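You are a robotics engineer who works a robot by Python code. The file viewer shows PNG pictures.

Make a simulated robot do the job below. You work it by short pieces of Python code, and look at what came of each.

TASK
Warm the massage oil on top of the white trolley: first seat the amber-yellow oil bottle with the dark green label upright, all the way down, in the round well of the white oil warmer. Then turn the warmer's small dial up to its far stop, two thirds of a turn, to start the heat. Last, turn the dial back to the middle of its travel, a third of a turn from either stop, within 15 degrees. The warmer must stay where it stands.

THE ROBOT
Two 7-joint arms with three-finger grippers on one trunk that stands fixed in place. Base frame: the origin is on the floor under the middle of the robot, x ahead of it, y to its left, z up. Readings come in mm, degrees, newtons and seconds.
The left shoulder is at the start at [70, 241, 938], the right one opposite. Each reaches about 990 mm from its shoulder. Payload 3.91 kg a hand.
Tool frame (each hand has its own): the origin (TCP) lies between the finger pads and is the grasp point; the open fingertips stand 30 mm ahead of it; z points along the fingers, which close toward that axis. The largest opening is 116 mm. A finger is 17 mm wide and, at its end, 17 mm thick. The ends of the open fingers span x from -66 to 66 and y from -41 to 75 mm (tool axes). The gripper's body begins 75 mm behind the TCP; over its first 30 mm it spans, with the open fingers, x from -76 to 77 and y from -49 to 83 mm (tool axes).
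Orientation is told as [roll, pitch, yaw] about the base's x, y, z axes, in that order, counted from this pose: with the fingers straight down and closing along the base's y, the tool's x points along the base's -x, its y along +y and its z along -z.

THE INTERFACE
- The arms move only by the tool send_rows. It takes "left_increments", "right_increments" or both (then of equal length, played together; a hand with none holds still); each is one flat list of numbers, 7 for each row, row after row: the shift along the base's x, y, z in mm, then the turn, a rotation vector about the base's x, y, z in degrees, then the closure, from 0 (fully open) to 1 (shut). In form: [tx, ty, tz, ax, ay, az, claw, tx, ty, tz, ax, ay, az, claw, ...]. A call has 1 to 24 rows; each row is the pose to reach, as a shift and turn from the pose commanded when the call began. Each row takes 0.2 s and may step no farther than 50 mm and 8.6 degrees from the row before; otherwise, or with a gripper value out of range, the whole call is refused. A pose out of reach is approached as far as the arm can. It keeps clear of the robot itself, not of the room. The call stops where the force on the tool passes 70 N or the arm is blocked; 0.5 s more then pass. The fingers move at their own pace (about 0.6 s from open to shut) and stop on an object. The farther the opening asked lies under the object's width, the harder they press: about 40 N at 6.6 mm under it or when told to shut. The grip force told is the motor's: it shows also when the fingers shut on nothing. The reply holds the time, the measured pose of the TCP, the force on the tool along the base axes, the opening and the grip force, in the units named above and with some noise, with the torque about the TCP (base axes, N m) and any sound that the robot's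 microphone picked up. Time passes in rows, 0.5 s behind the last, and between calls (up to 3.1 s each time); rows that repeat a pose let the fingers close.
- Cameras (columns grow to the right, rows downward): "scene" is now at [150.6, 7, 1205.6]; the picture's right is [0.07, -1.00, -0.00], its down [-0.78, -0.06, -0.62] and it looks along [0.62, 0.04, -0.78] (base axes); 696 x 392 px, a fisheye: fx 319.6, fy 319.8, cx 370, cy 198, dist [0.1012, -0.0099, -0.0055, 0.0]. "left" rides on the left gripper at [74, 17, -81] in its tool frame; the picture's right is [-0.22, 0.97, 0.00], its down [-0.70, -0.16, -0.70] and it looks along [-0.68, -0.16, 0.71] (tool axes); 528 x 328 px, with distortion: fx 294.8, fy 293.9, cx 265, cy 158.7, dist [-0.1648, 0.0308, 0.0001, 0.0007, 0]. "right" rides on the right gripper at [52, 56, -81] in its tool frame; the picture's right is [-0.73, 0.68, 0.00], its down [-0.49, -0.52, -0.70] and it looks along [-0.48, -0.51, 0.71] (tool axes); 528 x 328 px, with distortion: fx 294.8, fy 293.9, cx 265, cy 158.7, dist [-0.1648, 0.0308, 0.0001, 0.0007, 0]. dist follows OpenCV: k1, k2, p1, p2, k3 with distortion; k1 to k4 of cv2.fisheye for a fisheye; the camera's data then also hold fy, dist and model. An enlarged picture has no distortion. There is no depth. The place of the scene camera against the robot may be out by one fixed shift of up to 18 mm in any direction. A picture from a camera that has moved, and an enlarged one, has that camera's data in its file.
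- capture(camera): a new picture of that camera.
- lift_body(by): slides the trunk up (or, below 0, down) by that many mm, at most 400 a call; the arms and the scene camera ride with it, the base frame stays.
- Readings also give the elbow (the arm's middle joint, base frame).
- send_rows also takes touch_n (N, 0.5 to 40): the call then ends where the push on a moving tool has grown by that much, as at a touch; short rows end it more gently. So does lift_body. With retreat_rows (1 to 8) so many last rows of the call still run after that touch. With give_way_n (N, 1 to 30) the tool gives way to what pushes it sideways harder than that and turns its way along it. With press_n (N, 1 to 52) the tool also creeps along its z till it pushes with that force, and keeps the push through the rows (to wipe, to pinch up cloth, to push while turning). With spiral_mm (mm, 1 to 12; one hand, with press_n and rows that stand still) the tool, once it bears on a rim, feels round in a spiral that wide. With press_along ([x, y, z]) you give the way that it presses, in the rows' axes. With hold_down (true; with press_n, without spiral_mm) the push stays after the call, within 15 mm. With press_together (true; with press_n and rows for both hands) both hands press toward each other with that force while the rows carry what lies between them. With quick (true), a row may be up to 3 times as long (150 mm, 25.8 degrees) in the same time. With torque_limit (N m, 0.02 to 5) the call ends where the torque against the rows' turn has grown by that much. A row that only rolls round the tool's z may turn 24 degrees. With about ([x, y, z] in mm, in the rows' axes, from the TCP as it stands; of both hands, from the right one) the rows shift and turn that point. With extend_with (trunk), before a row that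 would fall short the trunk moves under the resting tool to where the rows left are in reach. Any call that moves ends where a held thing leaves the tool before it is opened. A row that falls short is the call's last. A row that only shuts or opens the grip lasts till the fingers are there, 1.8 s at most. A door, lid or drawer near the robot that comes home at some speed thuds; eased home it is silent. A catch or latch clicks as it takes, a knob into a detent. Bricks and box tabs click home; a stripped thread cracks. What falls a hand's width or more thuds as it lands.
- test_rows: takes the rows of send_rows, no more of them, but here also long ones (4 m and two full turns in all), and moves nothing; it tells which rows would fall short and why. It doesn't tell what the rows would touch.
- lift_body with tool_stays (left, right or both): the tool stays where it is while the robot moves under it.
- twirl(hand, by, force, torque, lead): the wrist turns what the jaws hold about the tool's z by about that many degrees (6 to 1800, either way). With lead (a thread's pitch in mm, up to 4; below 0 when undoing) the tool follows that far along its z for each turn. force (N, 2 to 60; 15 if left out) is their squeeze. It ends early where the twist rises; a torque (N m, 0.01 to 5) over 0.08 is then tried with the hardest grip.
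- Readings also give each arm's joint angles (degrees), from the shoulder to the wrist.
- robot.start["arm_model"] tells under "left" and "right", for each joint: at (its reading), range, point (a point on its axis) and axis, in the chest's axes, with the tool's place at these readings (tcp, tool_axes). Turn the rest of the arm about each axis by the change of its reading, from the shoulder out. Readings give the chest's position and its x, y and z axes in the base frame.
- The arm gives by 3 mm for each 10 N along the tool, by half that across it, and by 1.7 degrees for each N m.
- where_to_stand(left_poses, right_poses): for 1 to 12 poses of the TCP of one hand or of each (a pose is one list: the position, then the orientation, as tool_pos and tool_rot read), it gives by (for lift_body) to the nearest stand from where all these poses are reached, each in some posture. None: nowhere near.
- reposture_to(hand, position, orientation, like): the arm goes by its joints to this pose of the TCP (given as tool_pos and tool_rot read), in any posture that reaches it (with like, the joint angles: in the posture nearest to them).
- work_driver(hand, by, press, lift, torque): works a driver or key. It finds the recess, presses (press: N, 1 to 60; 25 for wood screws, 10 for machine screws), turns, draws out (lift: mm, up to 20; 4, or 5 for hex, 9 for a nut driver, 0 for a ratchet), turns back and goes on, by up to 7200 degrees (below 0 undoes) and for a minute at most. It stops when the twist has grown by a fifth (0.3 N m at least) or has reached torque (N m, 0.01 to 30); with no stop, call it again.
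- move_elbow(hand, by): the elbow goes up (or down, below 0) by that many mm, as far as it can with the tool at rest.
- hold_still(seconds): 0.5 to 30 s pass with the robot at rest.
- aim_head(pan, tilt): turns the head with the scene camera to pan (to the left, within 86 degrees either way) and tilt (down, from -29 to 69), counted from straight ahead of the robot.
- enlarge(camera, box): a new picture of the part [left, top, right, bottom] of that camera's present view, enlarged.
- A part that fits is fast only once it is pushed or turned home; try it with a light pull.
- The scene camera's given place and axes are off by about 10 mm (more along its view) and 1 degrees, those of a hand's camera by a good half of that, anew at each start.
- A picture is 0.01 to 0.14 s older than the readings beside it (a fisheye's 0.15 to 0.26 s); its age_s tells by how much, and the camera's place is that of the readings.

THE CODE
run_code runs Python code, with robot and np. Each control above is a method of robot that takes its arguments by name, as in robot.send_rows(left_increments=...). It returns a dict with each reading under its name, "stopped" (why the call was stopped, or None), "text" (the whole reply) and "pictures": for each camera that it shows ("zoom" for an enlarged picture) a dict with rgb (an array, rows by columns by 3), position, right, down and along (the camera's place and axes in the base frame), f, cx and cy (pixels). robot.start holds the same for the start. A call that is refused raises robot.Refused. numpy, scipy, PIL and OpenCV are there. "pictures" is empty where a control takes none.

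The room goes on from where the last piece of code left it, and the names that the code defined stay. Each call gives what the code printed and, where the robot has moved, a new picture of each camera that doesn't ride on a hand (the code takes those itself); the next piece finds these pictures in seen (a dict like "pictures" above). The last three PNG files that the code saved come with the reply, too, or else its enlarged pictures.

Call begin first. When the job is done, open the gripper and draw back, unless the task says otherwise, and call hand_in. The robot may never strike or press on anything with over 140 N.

Request:
begin()

```text
The code runs in /workdir/runs/start0.
time_s: 0.0
left_tool_pos: [583.1, 314.0, 853.6]
left_tool_rot: [0.0, 0.0, 0.0]
left_ft_force: [0.2, 0.0, 0.0]
left_moment: [0.02, -0.01, -0.01]
left_opening: 115.7
left_grasp_force: 0.0
left_joint angles: [158.2, 6.5, -4.9, 101.1, 13.1, -66.3, 13.8]
left_elbow: [235.0, 287.5, 1264.6]
right_tool_pos: [589.3, -267.4, 838.1]
right_tool_rot: [0.1, 0.0, 0.0]
right_ft_force: [-0.6, 0.7, 0.1]
right_moment: [0.01, 0.01, 0.03]
right_opening: 116.1
right_grasp_force: 0.0
right_joint angles: [156.5, 4.2, -0.3, 101.6, 12.7, -64.1, 18.1]
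right_elbow: [245.6, -267.7, 1260.9]
trunk travel left (down, up): [-475.0, 365.0]
chest position: [3.7, 0.5, 938.4]
chest axes: [[1.0, 0.0, -0.0038], [0.0, 1.0, -0.0002], [0.0038, 0.0002, 1.0]]
head pan, tilt: [4.0, 51.5]
at 0 s; pictures: scene
```

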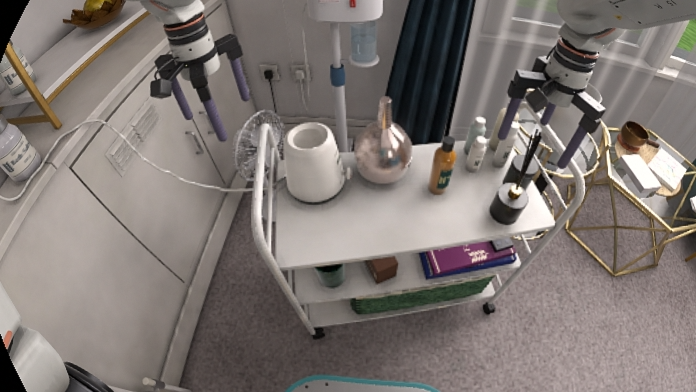

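```python
import cv2, json
from PIL import Image
print(robot.start.keys())
sc=robot.start['pictures']['scene']
print({k:v for k,v in sc.items() if k!='rgb'})
def save(p,name,scale=1):
    im=Image.fromarray(np.asarray(p['rgb']).astype(np.uint8))
    if scale!=1: im=im.resize((int(im.width*scale),int(im.height*scale)),Image.LANCZOS)
    im.save(name)
z=robot.enlarge(camera='scene',box=[260,80,560,260])
Z0=z['pictures']['zoom']
print({k:v for k,v in Z0.items() if k!='rgb'}, Z0['rgb'].shape)
save(Z0,'z0.png')
L0=robot.capture(camera='left')['pictures']['left'];save(L0,'l0.png',2)
R0=robot.capture(camera='right')['pictures']['right'];save(R0,'r0.png',2)
print({k:v for k,v in L0.items() if k!='rgb'})
print({k:v for k,v in R0.items() if k!='rgb'})
print(robot.start['arm_model'])
```

```text
dict_keys(['stopped', 'text', 'time_s', 'left_tool_pos', 'left_tool_rot', 'left_ft_force', 'left_moment', 'left_opening', 'left_grasp_force', 'left_joint angles', 'left_elbow', 'right_tool_pos', 'right_tool_rot', 'right_ft_force', 'right_moment', 'right_opening', 'right_grasp_force', 'right_joint angles', 'right_elbow', 'trunk travel left (down, up)', 'chest position', 'chest axes', 'head pan, tilt', 'pictures', 'arm_model'])
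{'position': array([ 150.6,    7. , 1205.6]), 'right': array([ 7.060e-02, -9.975e-01, -1.000e-04]), 'down': array([-0.7826, -0.0553, -0.6201]), 'along': array([ 0.6186,  0.0439, -0.7845]), 'f': 319.6, 'cx': 370.0, 'cy': 198.0, 'fy': 319.8, 'dist': array([ 0.1012, -0.0099, -0.0055,  0.    ]), 'model': 'fisheye', 'age_s': 0.167}
{'position': array([ 150.6,    7. , 1205.6]), 'right': array([ 7.060e-02, -9.975e-01, -1.000e-04]), 'down': array([-0.7826, -0.0553, -0.6201]), 'along': array([ 0.6186,  0.0439, -0.7845]), 'f': 668.9, 'cx': 244.9, 'cy': 416.3, 'age_s': 0.167} (696, 696, 3)
{'position': array([509.3, 332.9, 934.1]), 'right': array([2.252e-01, 9.743e-01, 4.000e-04]), 'down': array([ 0.6969, -0.1614,  0.6988]), 'along': array([ 0.6809, -0.1571, -0.7153]), 'f': 294.8, 'cx': 265.0, 'cy': 158.7, 'fy': 293.9, 'dist': array([-1.648e-01,  3.080e-02,  1.000e-04,  7.000e-04,  0.000e+00]), 'model': 'radial', 'age_s': 0.048}
{'position': array([ 537.1, -211.4,  919.6]), 'right': array([ 0.7322,  0.6812, -0.0008]), 'down': array([ 0.4871, -0.5227,  0.6996]), 'along': array([ 0.4761, -0.5126, -0.7145]), 'f': 294.8, 'cx': 265.0, 'cy': 158.7, 'fy': 293.9, 'dist': array([-1.648e-01,  3.080e-02,  1.000e-04,  7.000e-04,  0.000e+00]), 'model': 'radial', 'age_s': 0.018}
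{'left': {'at': [158.23, 6.49, -4.93, 101.07, 13.11, -66.33, 13.84], 'range': [[-66.0, 170.0], [-23.0, 147.0], [-147.0, 147.0], [2.0, 144.0], [-164.0, 164.0], [-164.0, 164.0], [-172.0, 172.0]], 'point': [[66.4, 164.9, 0.7], [66.4, 240.8, 0.7], [107.0, 253.4, 103.3], [231.5, 285.4, 330.5], [353.2, 297.3, 289.6], [574.8, 313.8, 145.0], [575.2, 313.8, 90.0]], 'axis': [[0.0, -1.0, -0.0002], [-0.9301, -0.0001, 0.3674], [-0.365, -0.1129, -0.9241], [-0.1213, 0.9899, -0.0731], [-0.8358, -0.0621, 0.5454], [-0.2106, -0.841, 0.4984], [-0.0068, -0.0004, 1.0]], 'slides': [False, False, False, False, False, False, False], 'tcp': [576.4, 313.9, -80.0], 'tool_axes': [[-1.0, 0.0001, -0.0068], [0.0001, 1.0, 0.0004], [0.0068, 0.0004, -1.0]]}, 'right': {'at': [156.46, 4.24, -0.32, 101.58, 12.75, -64.1, 18.05], 'range': [[-66.0, 170.0], [-23.0, 147.0], [-147.0, 147.0], [2.0, 144.0], [-164.0, 164.0], [-164.0, 164.0], [-172.0, 172.0]], 'point': [[66.4, -165.2, 0.6], [66.4, -241.1, 0.6], [110.3, -249.4, 102.3], [242.4, -268.8, 326.6], [363.3, -270.0, 281.9], [580.8, -267.5, 130.2], [581.2, -267.5, 75.2]], 'axis': [[0.0, -1.0, -0.0002], [0.9183, 0.0001, -0.396], [0.3949, -0.0741, 0.9157], [0.0344, 0.9972, 0.0659], [0.8202, 0.0095, -0.572], [0.272, -0.8234, -0.498], [0.007, -0.0004, -1.0]], 'slides': [False, False, False, False, False, False, False], 'tcp': [582.3, -267.6, -94.8], 'tool_axes': [[-1.0, -0.0003, -0.007], [-0.0003, 1.0, -0.0004], [0.007, -0.0004, -1.0]]}}
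at 0 s; pictures: z0.png, l0.png, r0.png
```

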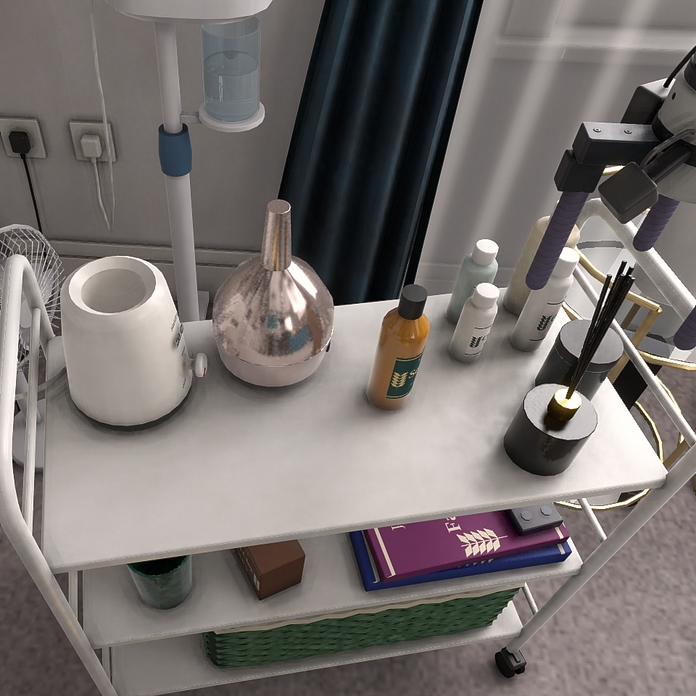

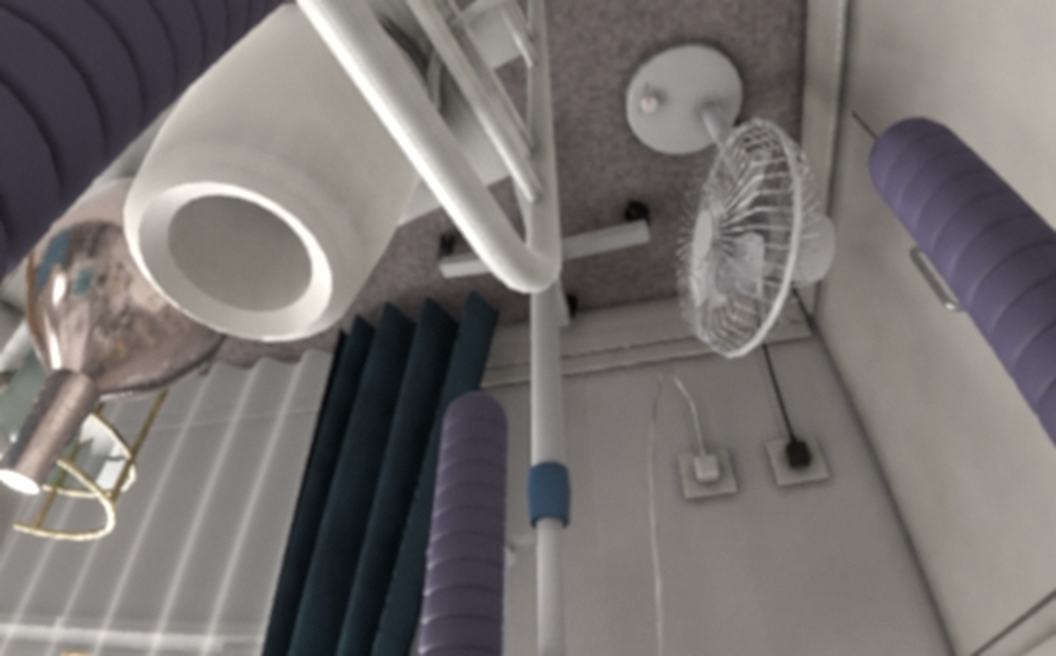

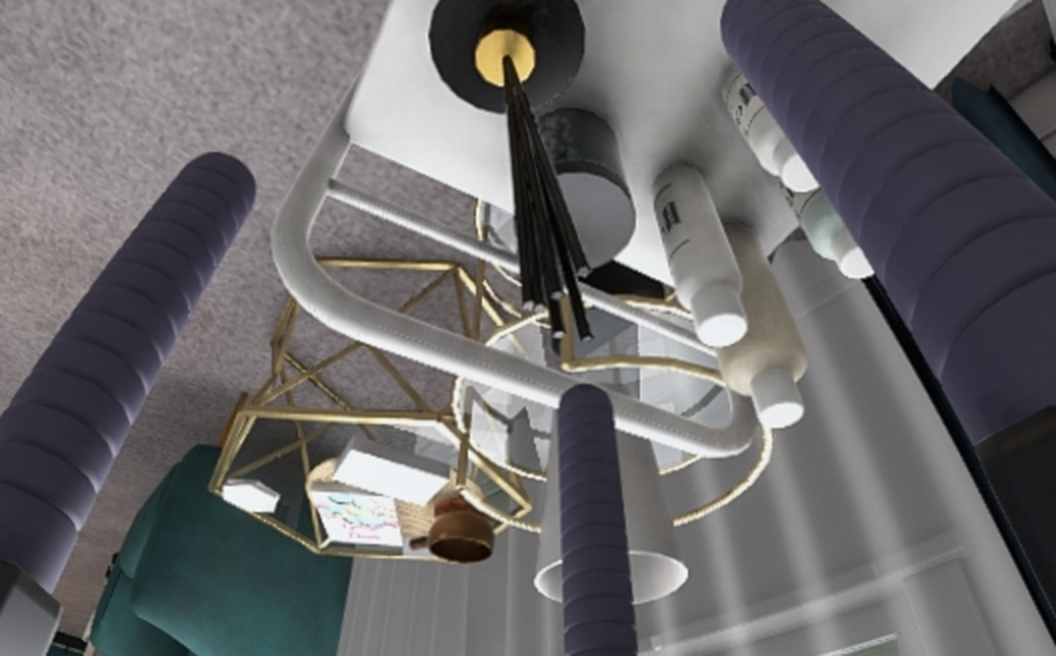

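```python
from scipy.spatial.transform import Rotation as Rot
def ray(p,u,v):
    f=p['f'];fy=p.get('fy',f)
    pt=np.array([[[u,v]]],float)
    K=np.array([[f,0,p['cx']],[0,fy,p['cy']],[0,0,1]])
    m=p.get('model')
    if m=='fisheye': n=cv2.fisheye.undistortPoints(pt,K,np.array(p['dist'],float))[0,0]
    elif m=='radial': n=cv2.undistortPointsIter(pt,K,np.array(p['dist'],float),None,None,(3,100,1e-9))[0,0]
    else: n=np.array([(u-p['cx'])/f,(v-p['cy'])/fy])
    d=n[0]*np.array(p['right'])+n[1]*np.array(p['down'])+np.array(p['along'])
    return np.array(p['position'],float),d/np.linalg.norm(d)
def proj(p,X):
    X=np.atleast_2d(np.array(X,float))-np.array(p['position'])
    c=np.stack([X@p['right'],X@p['down'],X@p['along']],1)
    f=p['f'];fy=p.get('fy',f)
    K=np.array([[f,0,p['cx']],[0,fy,p['cy']],[0,0,1]])
    m=p.get('model')
    if m=='fisheye': o=cv2.fisheye.projectPoints(c[None],np.zeros(3),np.zeros(3),K,np.array(p['dist'],float))[0][0]
    elif m=='radial': o=cv2.projectPoints(c,np.zeros(3),np.zeros(3),K,np.array(p['dist'],float))[0][:,0]
    else: o=np.stack([c[:,0]/c[:,2]*f+p['cx'],c[:,1]/c[:,2]*fy+p['cy']],1)
    return o
def onz(p,u,v,z):
    o,d=ray(p,u,v);return o+d*(z-o[2])/d[2]
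def tri(obs):
    A=np.zeros((3,3));b=np.zeros(3);rs=[]
    for p,u,v in obs:
        o,d=ray(p,u,v);M=np.eye(3)-np.outer(d,d);A+=M;b+=M@o;rs.append((o,M))
    X=np.linalg.solve(A,b)
    return X,[float(np.linalg.norm(M@(X-o))) for o,M in rs]
np.set_printoptions(precision=1,suppress=True)
Z1=robot.enlarge(camera='scene',box=[280,110,400,230])['pictures']['zoom'];save(Z1,'z1.png')
Z2=robot.enlarge(camera='scene',box=[320,145,380,205])['pictures']['zoom'];save(Z2,'z2.png')
Z3=robot.enlarge(camera='scene',box=[410,110,540,240])['pictures']['zoom'];save(Z3,'z3.png')
print('well',tri([(Z0,114,286),(L0,236/2,254/2)]))
print('diff top',tri([(Z0,279,206),(L0,18/2,480/2)]))
print('white cap',tri([(Z0,568,254),(R0,721/2,328/2)]))
print('cap2',tri([(Z0,487,290),(R0,800/2,178/2)]))
print('cap3',tri([(Z0,487,246),(R0,856/2,264/2)]))
print('reed',tri([(Z0,567,398),(R0,505/2,57/2)]))
print('table corner',tri([(Z0,667,478),(R0,350/2,138/2)]))
```

```text
well (array([634.6, 175.9, 759.5]), [17.317601867386763, 17.317601867386905])
diff top (array([696.5,  13.9, 817.2]), [14.660281943980552, 14.660281943980445])
white cap (array([ 621.5, -238.3,  845.2]), [7.838405189932655, 7.83840518993266])
cap2 (array([ 699.1, -216.1,  731.2]), [12.272361737934462, 12.272361737934666])
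cap3 (array([ 759.4, -221.4,  735.8]), [15.394938777120865, 15.39493877712072])
reed (array([ 580.6, -270.8,  715.8]), [0.2658599656122549, 0.26585996561219266])
table corner (array([ 566.8, -403.4,  611.2]), [5.529190855492027, 5.529190855491993])
at 0 s; pictures: z1.png, z2.png, z3.png
```

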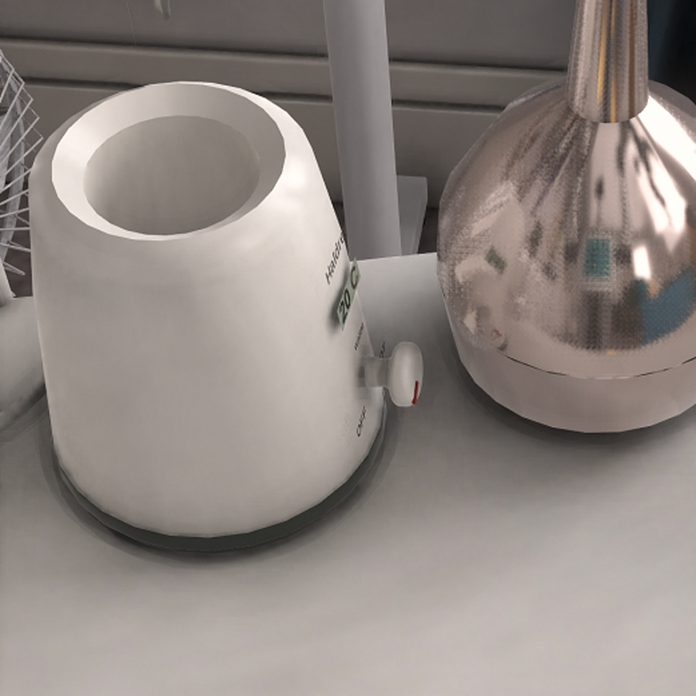

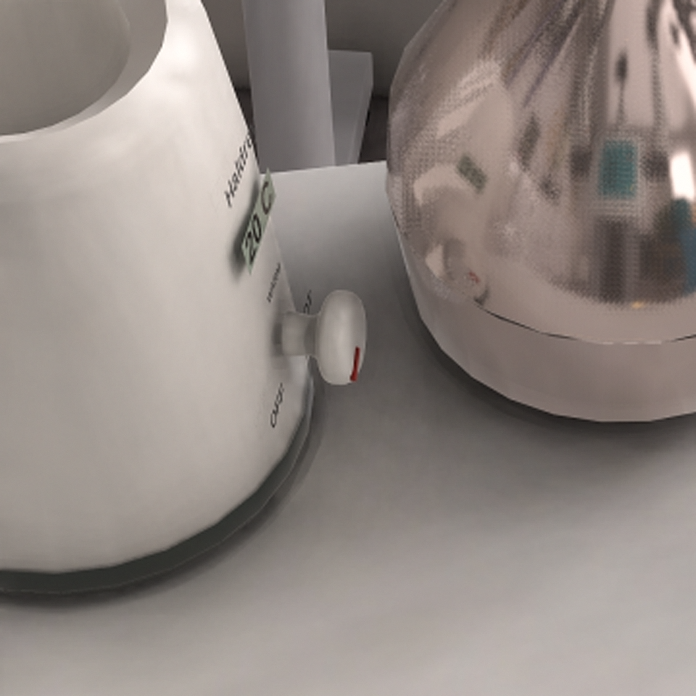

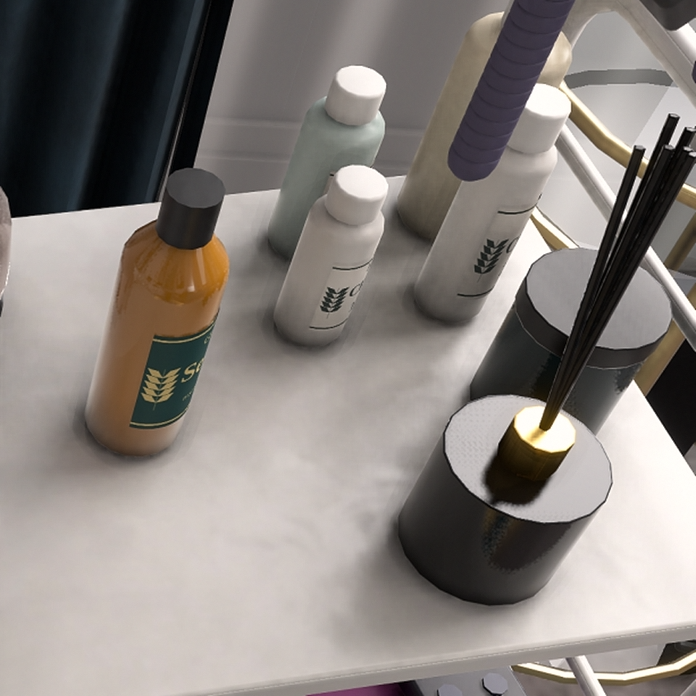

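```python
RZ=np.diag([-1.,1,-1])
def Rof(rpy): return Rot.from_euler('xyz',rpy,degrees=True).as_matrix()@RZ
def rpyof(R): return Rot.from_matrix(R@RZ).as_euler('xyz',degrees=True)
state={'last':robot.start,'claw':{'left':0.,'right':0.}}
def pose(h,r=None):
    r=r or state['last']
    return np.array(r[h+'_tool_pos'],float),Rof(r[h+'_tool_rot'])
def show(r,h):
    print('t',r['time_s'],'stop',r['stopped'],'pos',np.array(r[h+'_tool_pos']),'rot',np.array(r[h+'_tool_rot']),'F',np.array(r[h+'_ft_force']),'M',r[h+'_moment'],'open',r[h+'_opening'],'gf',r[h+'_grasp_force'],'q',np.array(r[h+'_joint angles']),'elbow',np.array(r[h+'_elbow']))
def mkrows(dp,rv,claw,step=30,astep=6,n=None):
    dp=np.array(dp,float);rv=np.array(rv,float)
    if n is None: n=max(1,int(np.ceil(max(np.linalg.norm(dp)/step,np.linalg.norm(rv)/astep))))
    return [list(dp*(i+1)/n)+list(rv*(i+1)/n)+[claw] for i in range(n)]
def flat(rows): return [float(x) for r in rows for x in r]
def send(h,rows,quiet=False,**kw):
    r=robot.send_rows(**{h+'_increments':flat(rows)},**kw)
    state['last']=r;state['claw'][h]=rows[-1][6]
    if not quiet: show(r,h)
    return r
def rel(h,dp,rv=(0,0,0),claw=None,step=30,astep=6,quiet=False,**kw):
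    if claw is None: claw=state['claw'][h]
    dp=np.array(dp,float);rv=np.array(rv,float)
    n=max(1,int(np.ceil(max(np.linalg.norm(dp)/step,np.linalg.norm(rv)/astep))))
    k=int(np.ceil(n/24))
    for i in range(k):
        r=send(h,mkrows(dp/k,rv/k,claw,step,astep),quiet=quiet,**kw)
        if r['stopped']: 
            print('STOPPED',r['text']);break
    return r
def goto(h,p,R=None,**kw):
    p0,R0_=pose(h)
    rv=np.zeros(3) if R is None else Rot.from_matrix(R@R0_.T).as_rotvec(degrees=True)
    return rel(h,np.array(p,float)-p0,rv,**kw)
def test(h,p,R=None):
    p0,R0_=pose(h)
    rv=np.zeros(3) if R is None else Rot.from_matrix(R@R0_.T).as_rotvec(degrees=True)
    dp=np.array(p,float)-p0
    n=min(24,max(1,int(np.ceil(max(np.linalg.norm(dp)/30,np.linalg.norm(rv)/6)))))
    r=robot.test_rows(**{h+'_increments':flat(mkrows(dp,rv,state['claw'][h],n=n))})
    print(r['text'])
    return r
PICS={'Z0':Z0,'Z1':Z1,'Z2':Z2,'Z3':Z3,'L0':L0,'R0':R0}
for k in PICS: PICS[k]['cam']={'Z':'scene','L':'left','R':'right'}[k[0]]
def cap(cam,name,scale=2):
    p=robot.capture(camera=cam)['pictures'][cam];p['cam']=cam;PICS[name]=p;save(p,name+'.png',scale);return p
def zoom(cam,box,name):
    p=robot.enlarge(camera=cam,box=[int(b) for b in box])['pictures']['zoom'];p['cam']=cam;PICS[name]=p;save(p,name+'.png');return p
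rows=mkrows([0,0,150],[0,0,0],0)
r=robot.send_rows(left_increments=flat(rows),right_increments=flat(rows));state['last']=r
print(r['text'])
cap('left','L1');cap('right','R1')
```

```text
time_s: 2.2
left_tool_pos: [580.8, 315.4, 1002.9]
left_tool_rot: [0.0, 0.1, 0.0]
left_ft_force: [0.9, -0.8, -0.4]
left_moment: [-0.03, 0.02, -0.03]
left_opening: 115.7
left_grasp_force: 0.1
left_joint angles: [165.9, 5.7, -4.4, 88.5, 22.7, -91.8, 22.6]
left_elbow: [191.6, 281.9, 1288.0]
right_tool_pos: [587.1, -266.2, 988.4]
right_tool_rot: [0.0, 0.1, 0.0]
right_ft_force: [0.0, 0.7, 0.1]
right_moment: [-0.03, -0.01, -0.02]
right_opening: 116.1
right_grasp_force: 0.1
right_joint angles: [164.8, 4.0, 0.4, 89.9, 22.0, -89.0, 26.6]
right_elbow: [198.2, -265.6, 1288.4]
left joints allow a turn about the tool's z of: [280.0, -130.0]
right joints allow a turn about the tool's z of: [110.0, -290.0]
trunk travel left (down, up): [-475.0, 365.0]
chest position: [3.2, 0.5, 938.4]
chest axes: [[1.0, 0.0, -0.0033], [0.0, 1.0, -0.0001], [0.0033, 0.0001, 1.0]]
head pan, tilt: [4.0, 51.5]
at 2 s; pictures: scene, L1.png, R1.png
```

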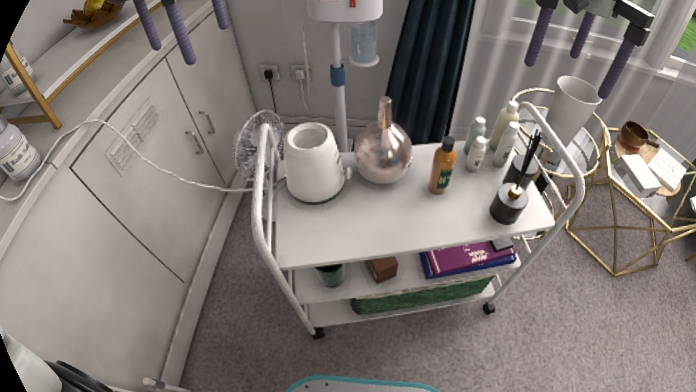

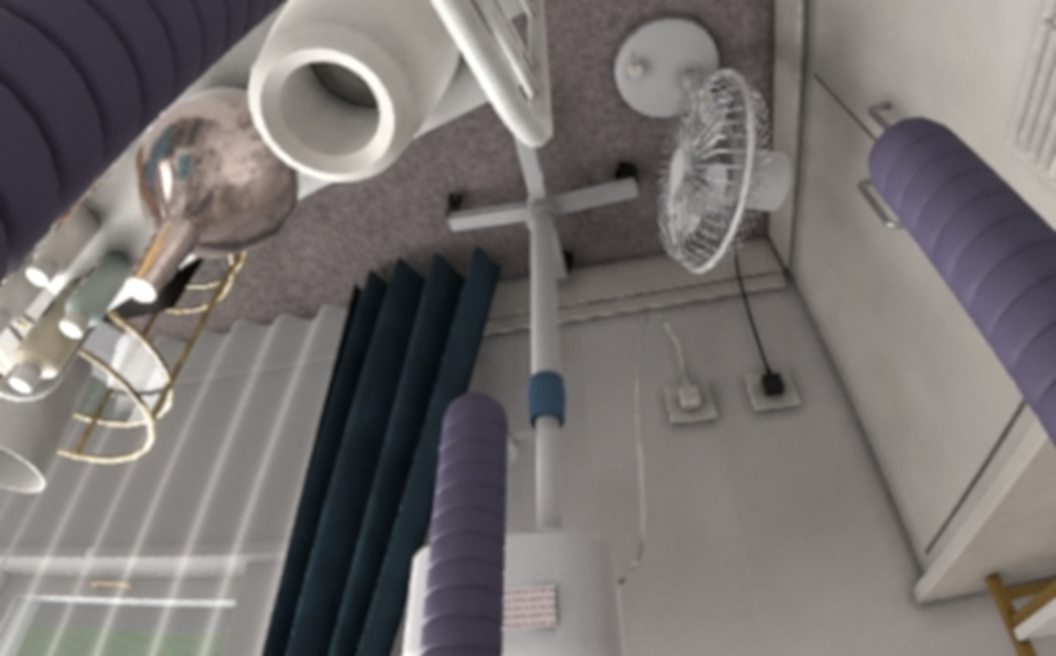

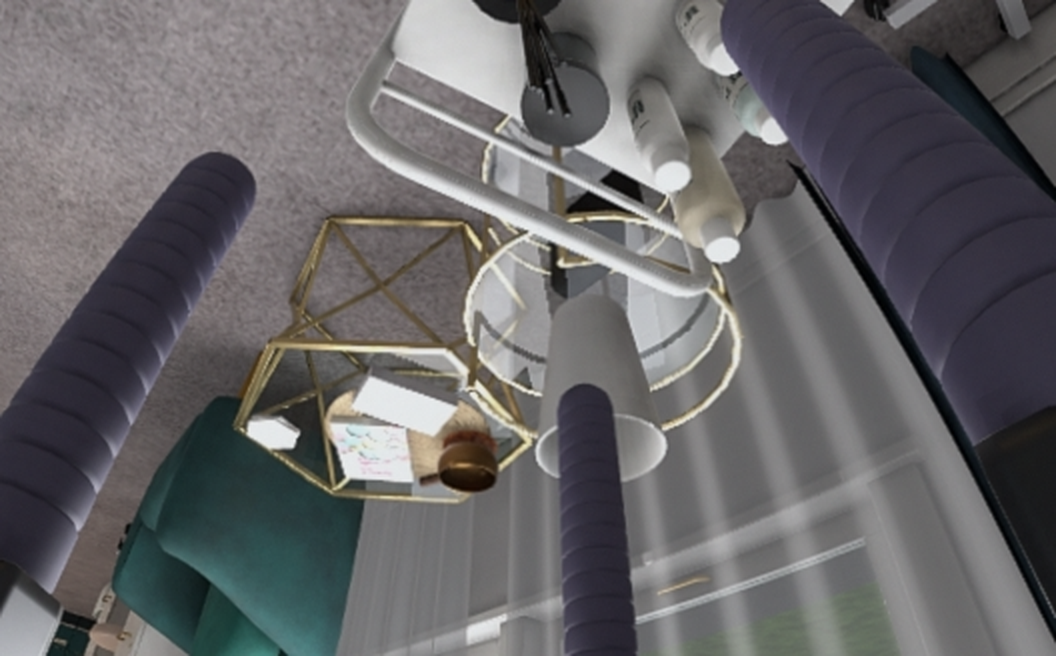

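```python
test('right',[520,-150,950],Rof([0,0,100]))
r=goto('right',[520,-150,950],Rof([0,0,100]))
cap('right','R2')
```

```text
every row is in reach
t 6.1 stop None pos [ 521.3 -152.2  951.7] rot [  0.    0.2 100.2] F [0.7 0.5 0.5] M [-0.02, 0.0, 0.01] open 116.1 gf 0.1 q [163.2  21.6  31.1 105.   -3.2 -86.6 -39.1] elbow [ 199.  -363.7 1267.2]
at 6 s; pictures: scene, R2.png
```

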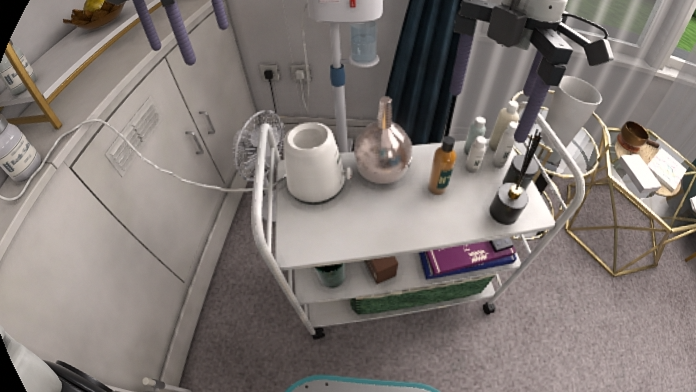

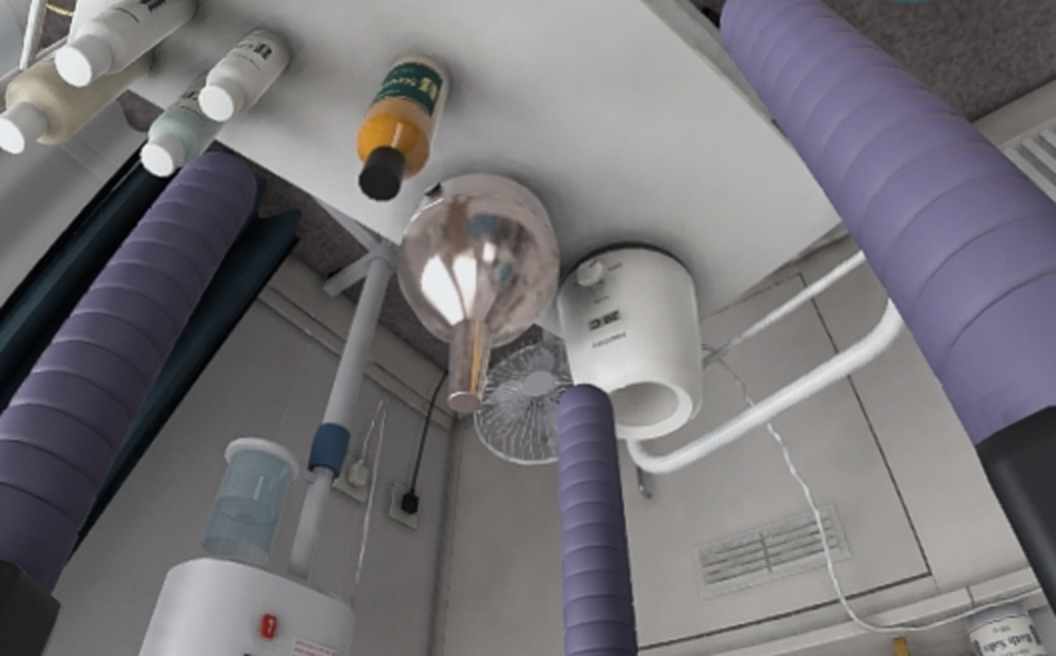

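```python
zoom('right',[260,105,380,225],'R2z')
print('cap2',tri([(R0,400,89),(PICS['R1'],722/2,60/2),(PICS['R2'],217/2,102/2)]))
print('cap3',tri([(R0,428,132),(PICS['R1'],773/2,131/2),(PICS['R2'],157/2,158/2)]))
print('cap4',tri([(R0,721/2,328/2),(PICS['R1'],672/2,176/2),(PICS['R2'],74/2,66/2)]))
print('cap5',tri([(R0,782/2,413/2),(PICS['R1'],722/2,249/2),(PICS['R2'],10/2,134/2)]))
print('diff',tri([(L0,9,240),(PICS['L1'],141/2,290/2),(PICS['R2'],464/2,402/2)]))
print('well',tri([(L0,236/2,254/2),(PICS['L1'],324/2,108/2)]))
r=goto('right',[500,-20,880],Rof([0,0,100]))
cap('right','R3')
```

```text
cap2 (array([ 712. , -222.2,  700.4]), [3.1829547204085107, 2.78462601684271, 5.777531051192205])
cap3 (array([ 780.3, -226.8,  698.4]), [3.0666928422179853, 2.117096592741494, 5.0453664633208835])
cap4 (array([ 744.8, -294.4,  720.9]), [2.2191412574720877, 2.153879034216271, 3.8620227527320816])
cap5 (array([ 810.4, -302.5,  735.2]), [1.5132031802711121, 2.476632070075202, 3.7948949559139953])
diff (array([692.7,   6.7, 798.8]), [3.0466498257183785, 2.3207437029710043, 1.610159556286605])
well (array([629.2, 171.2, 736.4]), [0.8471438975573096, 0.8471438975573644])
t 8.3 stop None pos [499.8 -19.3 878.6] rot [  0.   -0.3 100.1] F [ 0.7 -0.2  1. ] M [0.0, 0.0, 0.03] open 116.1 gf 0.1 q [156.3   7.7  39.1 106.2  -3.3 -72.1 -33.5] elbow [ 243.3 -270.8 1265.8]
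at 8 s; pictures: scene, R2z.png, R3.png
```

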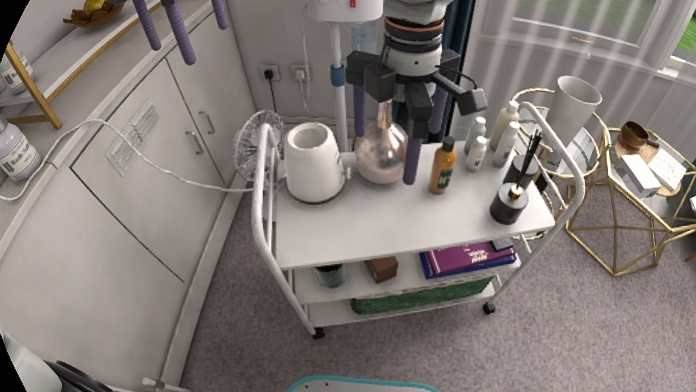

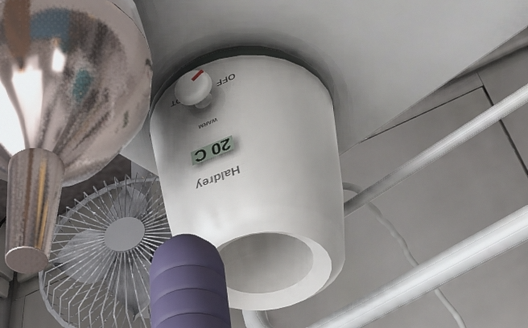

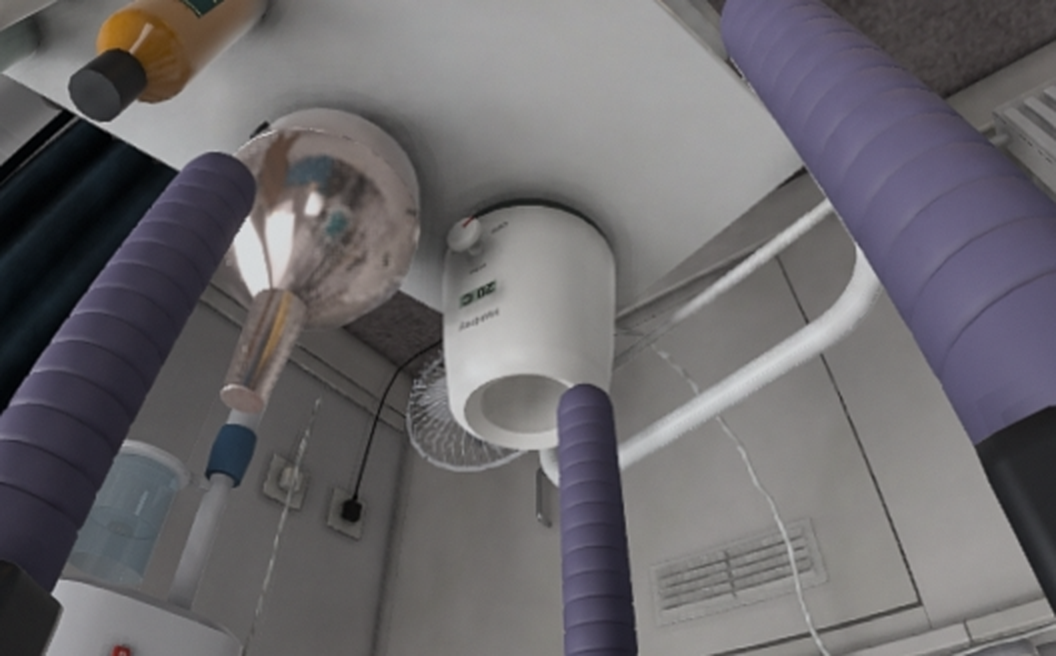

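```python
zoom('right',[200,80,320,200],'R3z')
zoom('scene',[330,0,500,190],'S3z')
r=goto('right',[600,-110,880],Rof([0,0,130]))
cap('right','R4')
```

```text
t 10.3 stop None pos [ 599.4 -110.5  880.9] rot [  0.   -0.2 129.6] F [ 0.1 -0.5  1. ] M [0.03, -0.01, 0.0] open 116.1 gf 0.0 q [144.3  18.8  39.2  93.4 -13.  -83.7 -64.8] elbow [ 297.  -340.7 1216.8]
at 10 s; pictures: scene, R3z.png, S3z.png, R4.png
```

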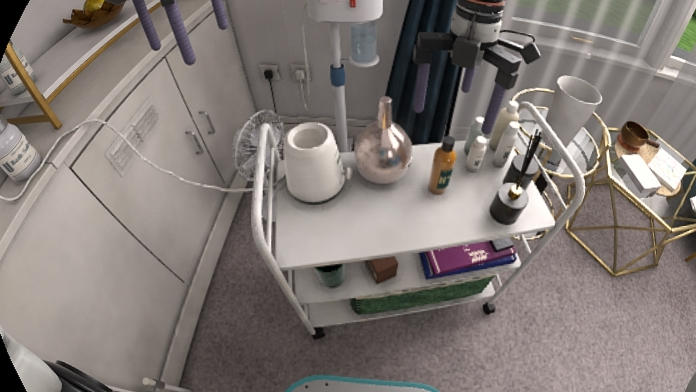

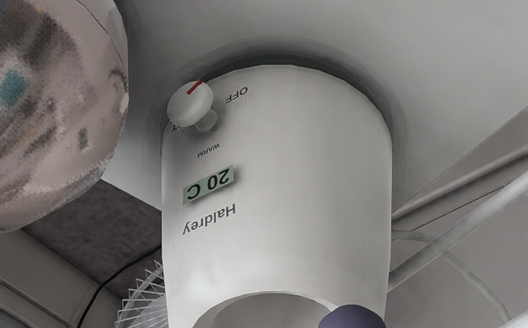

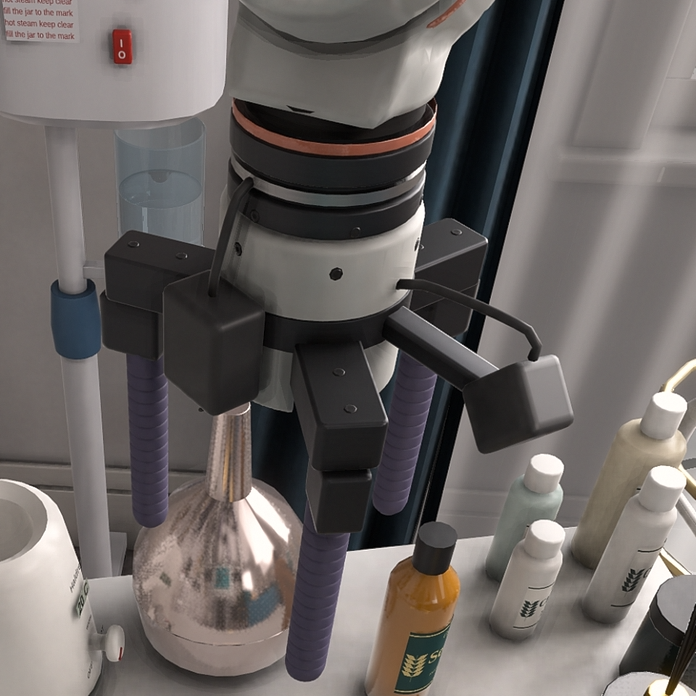

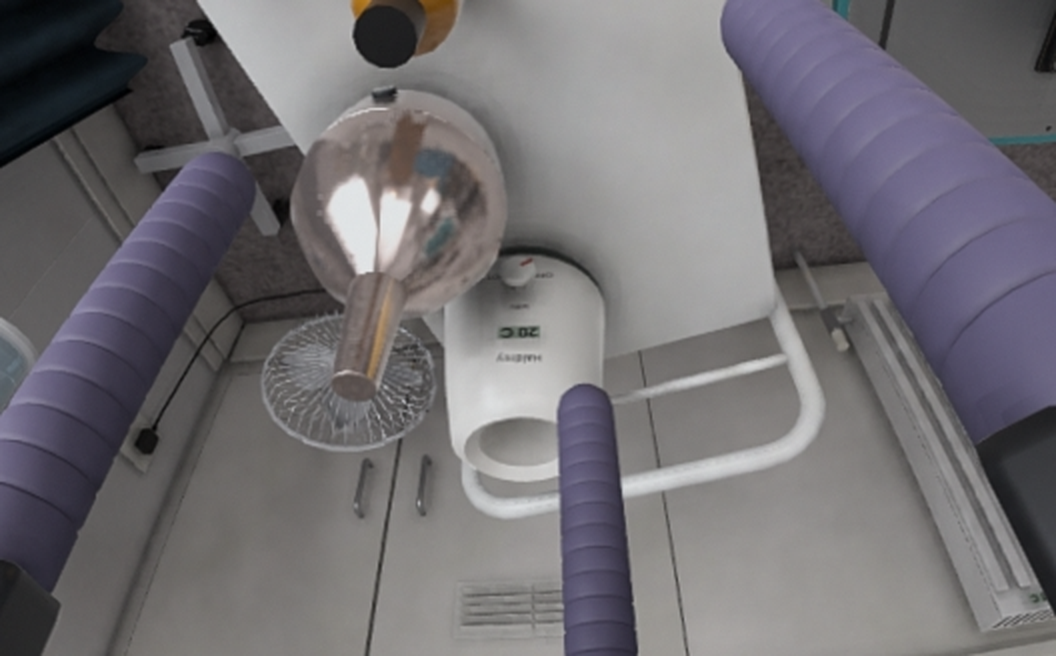

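```python
zoom('right',[200,100,320,220],'R4z')
r=goto('right',[540,60,900],Rof([0,0,70]))
cap('right','R5')
r=goto('right',[500,-80,860],Rof([0,0,40]))
cap('right','R6')
```

```text
t 13.5 stop None pos [541.2  60.5 901.2] rot [-0.2  0.3 70.1] F [ 0.8 -0.7 -0.5] M [-0.01, 0.0, 0.01] open 116.1 gf 0.0 q [154.7  -7.6  36.3  89.3  11.9 -78.1  -7.8] elbow [ 250.8 -169.6 1255.3]
t 15.0 stop None pos [500.2 -78.4 859.1] rot [ 0.  -0.3 39.8] F [ 0.  -0.3  0.5] M [0.04, 0.0, -0.02] open 116.1 gf 0.0 q [165.3  -1.   22.6 112.2  11.2 -62.6   2.7] elbow [ 195.1 -221.9 1287.1]
at 15 s; pictures: scene, R4z.png, R5.png, R6.png
```

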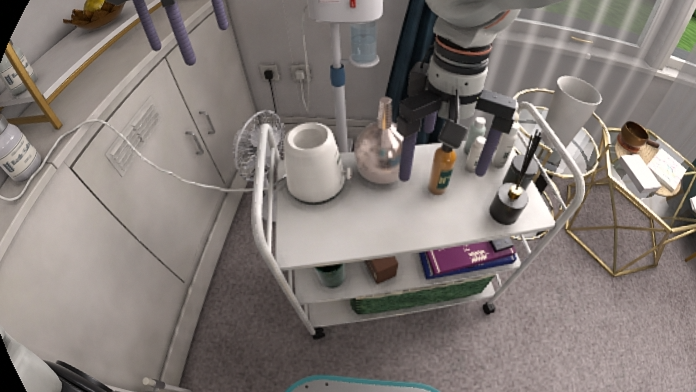

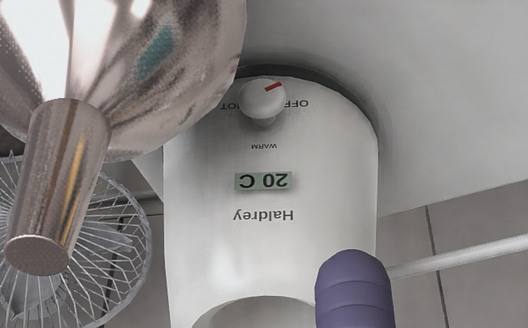

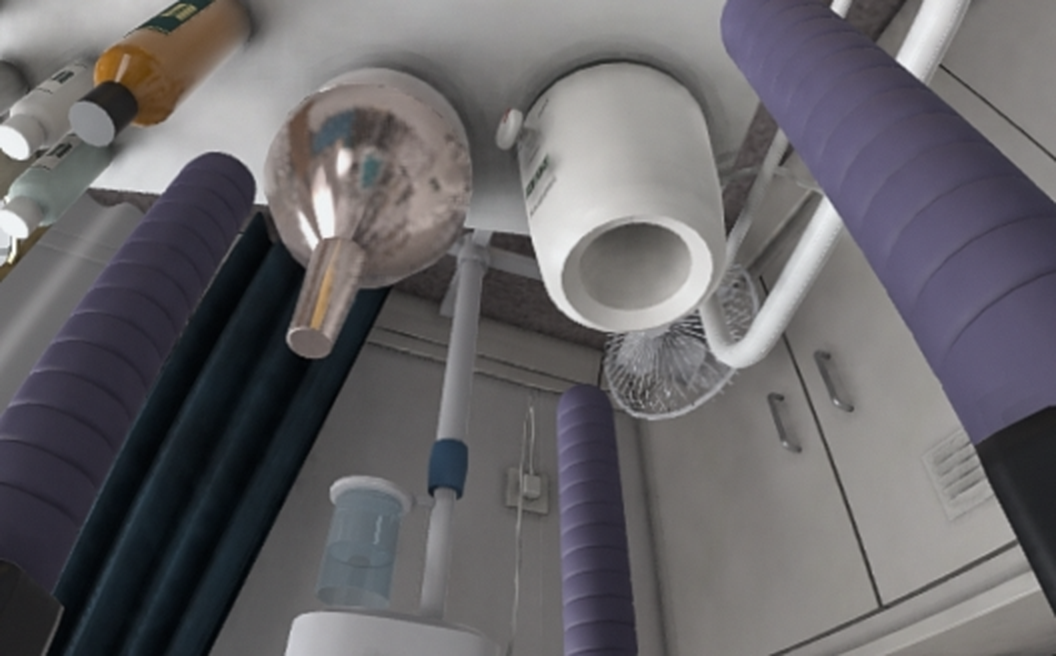

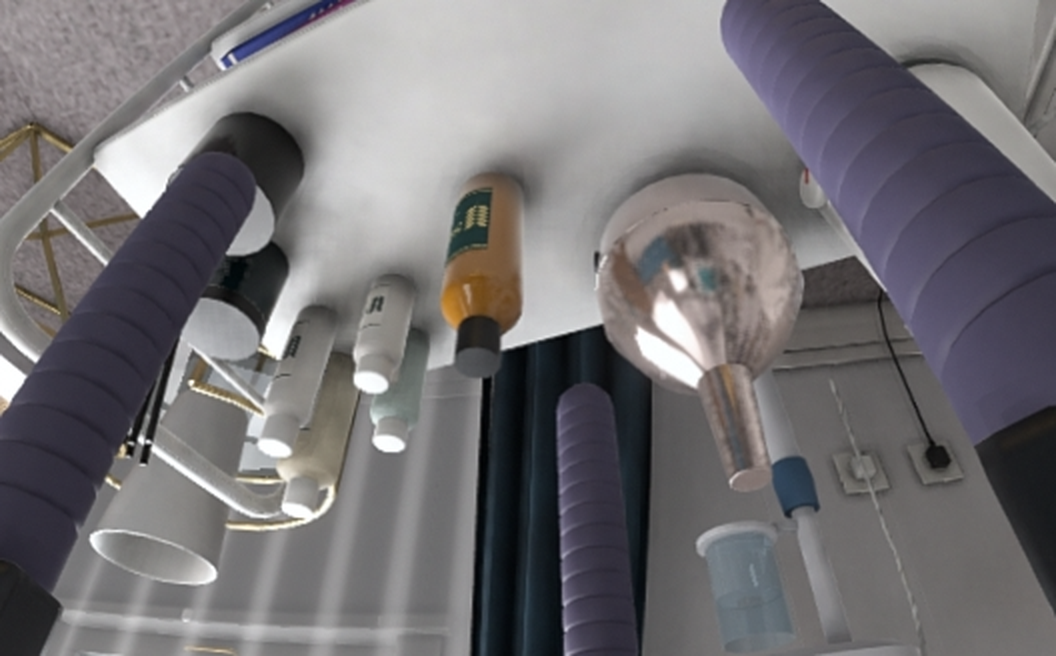

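```python
from scipy.optimize import least_squares
def H(n,U,V): return (n,(U+.5)/2-.5,(V+.5)/2-.5)
LM={
'diff':[H('L0',18,480),H('L1',141,290),H('R2',464,402),H('R3',241,398),H('R4',353,386),H('R5',308,342),H('R6',750,479),('Z0',279,206)],
'amber':[H('R2',380,182),H('R3',97,95),H('R4',385,36),H('R5',92,123),H('R6',478,362),('Z3',195,188)],
'cap2':[H('R0',800,178),H('R1',722,60),H('R2',217,102),H('R5',14,142),H('R6',371,381),('Z3',358,183)],
'cap3':[H('R0',856,264),H('R1',773,131),H('R2',157,158),H('R5',13,223),H('R6',389,441),('Z3',360,82)],
'cap4':[H('R0',721,328),H('R1',672,176),H('R2',74,66),H('R6',274,447),('S3z',667,478)],
'cap5':[H('R0',782,413),H('R1',722,249),H('R2',10,134),H('R6',298,509),('S3z',668,402)],
'redout':[('R2z',202,72),('R3z',201,81),('R4z',280,84),('Z2',353,380)],
'redin':[('R2z',193,80),('R3z',189,93),('R4z',266,90),('Z2',358,348)],
'well':[H('L0',236,259),H('L1',324,110),H('R5',637,273),('Z1',168,161)],
'cornerFR':[H('R0',350,138),H('R6',97,157),('Z0',667,478)],
'disp':[('R2z',212,151),('R3z',209,185),('R4z',263,181),('Z2',257,221)],
'bplug':[H('L0',797,453),H('L1',772,383),H('R2',410,502),H('R3',350,511),H('R4',147,441),H('R6',937,456),('Z0',19,141)],
'wplug':[H('L0',706,468),H('L1',688,396),H('R5',531,487),H('R6',862,467),H('R3',286,477),H('R2',357,472),('Z0',91,145)],
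'warmtxt':[('R2z',208,123),('R3z',208,150),('R4z',263,146),('Z2',273,283)],
'offtxt':[('R2z',226,79),('R3z',236,95),('R4z',297,103),('Z2',277,405)],
}
CAL={c:np.zeros(6) for c in ['left','right','scene']}
def cor(p,d=None):
    if isinstance(p,str): p=PICS[p]
    if d is None: d=CAL[p['cam']]
    M=np.stack([p['right'],p['down'],p['along']],1)
    M2=M@Rot.from_rotvec(d[3:],degrees=True).as_matrix()
    q=dict(p);q['position']=np.array(p['position'])+M@d[:3];q['right'],q['down'],q['along']=M2.T
    return q
def bundle():
    names=list(LM);cams=['left','right','scene']
    X0=[tri([(cor(n),u,v) for n,u,v in LM[k]])[0] for k in names]
    def res(x,verbose=False):
        C={c:x[6*i:6*i+6] for i,c in enumerate(cams)}
        Q={n:cor(n,C[PICS[n]['cam']]) for n in PICS}
        out=[]
        for j,k in enumerate(names):
            X=x[18+3*j:21+3*j];es=[]
            for n,u,v in LM[k]:
                e=(proj(Q[n],X)[0]-[u,v])*295/Q[n]['f']
                out+=list(e/0.7);es.append((n,round(float(np.linalg.norm(e)),1)))
            if verbose: print(k,X,es)
        for c,(a,b) in zip(cams,[(5,.6),(5,.6),(15,1.)]): out+=list(C[c][:3]/a)+list(C[c][3:]/b)
        return np.array(out)
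    s=least_squares(res,np.concatenate([CAL[c] for c in cams]+X0),loss='soft_l1')
    for i,c in enumerate(cams): CAL[c]=s.x[6*i:6*i+6]
    res(s.x,True);print({c:np.round(CAL[c],2).tolist() for c in cams})
    return {k:s.x[18+3*j:21+3*j] for j,k in enumerate(names)}
PT=bundle()
```

```text
diff [695.5  10.4 797.2] [('L0', 0.4), ('L1', 0.6), ('R2', 0.5), ('R3', 1.3), ('R4', 0.6), ('R5', 0.1), ('R6', 0.7), ('Z0', 0.1)]
amber [ 649.  -124.3  741.6] [('R2', 0.7), ('R3', 0.6), ('R4', 0.4), ('R5', 0.1), ('R6', 0.8), ('Z3', 0.1)]
cap2 [ 725.8 -220.8  682.9] [('R0', 3.0), ('R1', 2.5), ('R2', 1.3), ('R5', 0.3), ('R6', 0.5), ('Z3', 0.8)]
cap3 [ 788.3 -226.   693.3] [('R0', 1.2), ('R1', 1.2), ('R2', 0.7), ('R5', 0.2), ('R6', 0.4), ('Z3', 0.3)]
cap4 [ 746.6 -294.6  721.7] [('R0', 1.0), ('R1', 0.2), ('R2', 0.3), ('R6', 0.5), ('S3z', 0.4)]
cap5 [ 813.  -302.9  736.7] [('R0', 1.2), ('R1', 0.3), ('R2', 0.9), ('R6', 0.2), ('S3z', 0.2)]
redout [620.   79.6 634.3] [('R2z', 0.3), ('R3z', 0.3), ('R4z', 0.3), ('Z2', 0.3)]
redin [627.4  79.1 638.7] [('R2z', 0.1), ('R3z', 0.2), ('R4z', 0.4), ('Z2', 0.1)]
well [638.  167.6 735.3] [('L0', 0.6), ('L1', 1.5), ('R5', 0.0), ('Z1', 0.9)]
cornerFR [ 569.7 -418.4  575.7] [('R0', 0.1), ('R6', 0.1), ('Z0', 0.3)]
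disp [632.5 104.8 681.4] [('R2z', 0.2), ('R3z', 0.1), ('R4z', 0.3), ('Z2', 0.2)]
bplug [1395.9  564.1  423. ] [('L0', 0.2), ('L1', 0.1), ('R2', 0.8), ('R3', 1.1), ('R4', 0.3), ('R6', 0.4), ('Z0', 0.2)]
wplug [1398.6  413.8  421.7] [('L0', 0.4), ('L1', 0.6), ('R5', 1.2), ('R6', 0.6), ('R3', 2.6), ('R2', 1.1), ('Z0', 0.1)]
warmtxt [632.2 101.8 658. ] [('R2z', 0.2), ('R3z', 0.2), ('R4z', 0.3), ('Z2', 0.2)]
offtxt [613.4  99.5 628.6] [('R2z', 0.3), ('R3z', 0.4), ('R4z', 0.2), ('Z2', 0.2)]
{'left': [-5.41, 4.5, 14.96, 0.23, -0.06, 0.37], 'right': [4.59, 0.01, -6.77, -0.27, -0.44, -0.02], 'scene': [6.38, 12.89, 24.67, -1.07, -0.08, -0.75]}
at 15 s; pictures: none, as the robot has not moved
```

```python
def Rt(yaw,rv): return Rot.from_rotvec(rv,degrees=True).as_matrix()@Rof([0,0,yaw])
# camera looks straight down: tilt the tool back by ~35 deg
R=Rt(70,[-0.39*35,0.92*35,0])
print('tool z',R[:,2])
test('right',[540,-20,930],R)
r=goto('right',[540,-20,930],R)
cap('right','R7')
R=Rt(100,[0.8*25,-0.6*25,0])
print('tool z',R[:,2])
test('right',[500,-70,830],R)
```

```text
tool z [-0.5 -0.2 -0.8]
every row is in reach
t 17.2 stop None pos [539.5 -20.3 928.3] rot [27.5 23.1 76.1] F [ 0.1  0.3 -0.1] M [-0.02, 0.02, 0.05] open 116.1 gf 0.1 q [ 139.5   -8.7   29.9   67.5   44.7 -138.2   14.7] elbow [ 327.7 -168.9 1194.7]
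tool z [ 0.3  0.3 -0.9]
every row is in reach
at 17 s; pictures: scene, R7.png
```

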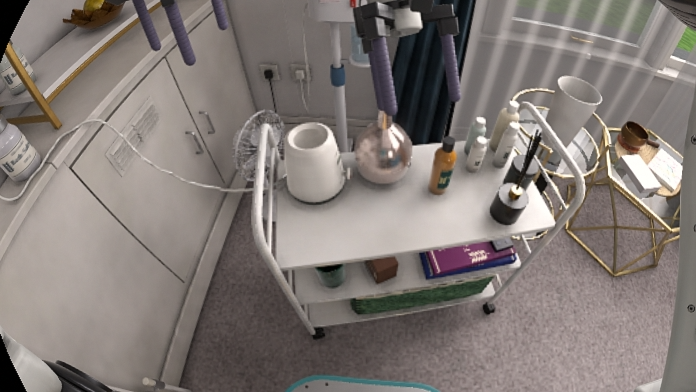

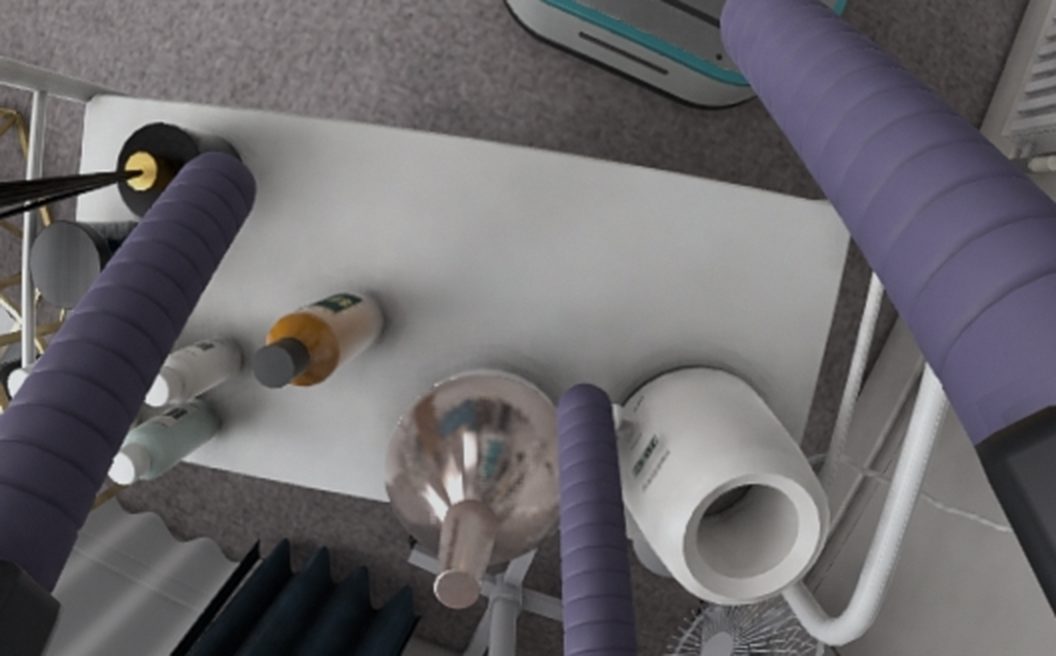

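```python
R=Rt(100,[0.8*22,-0.6*22,0])
r=goto('right',[490,-40,900],Rof([0,0,90]))
test('right',[490,-50,770],R)
r=goto('right',[490,-50,770],R)
cap('right','R8')
kp=proj(cor('R8'),PT['redin'])[0];print(kp)
zoom('right',[kp[0]-45,kp[1]-30,kp[0]+45,kp[1]+60],'R8z')
```

```text
t 19.1 stop None pos [489.7 -39.8 899.9] rot [-0.1 -0.4 89.9] F [ 1.4 -1.4  0.1] M [0.04, -0.01, -0.01] open 116.1 gf 0.0 q [158.9  11.8  39.3 108.4  -3.7 -74.9 -22.3] elbow [ 224.3 -296.5 1268.5]
every row is in reach
t 20.6 stop None pos [490.1 -51.2 771.8] rot [-16.3 -14.7 102.2] F [-0.3 -0.3 -0.7] M [0.02, 0.0, -0.01] open 116.1 gf 0.1 q [153.4  19.   30.7 128.6 -39.3 -26.2 -35.3] elbow [ 254.  -347.5 1241.7]
[235.1 114.6]
at 21 s; pictures: scene, R8.png, R8z.png
```

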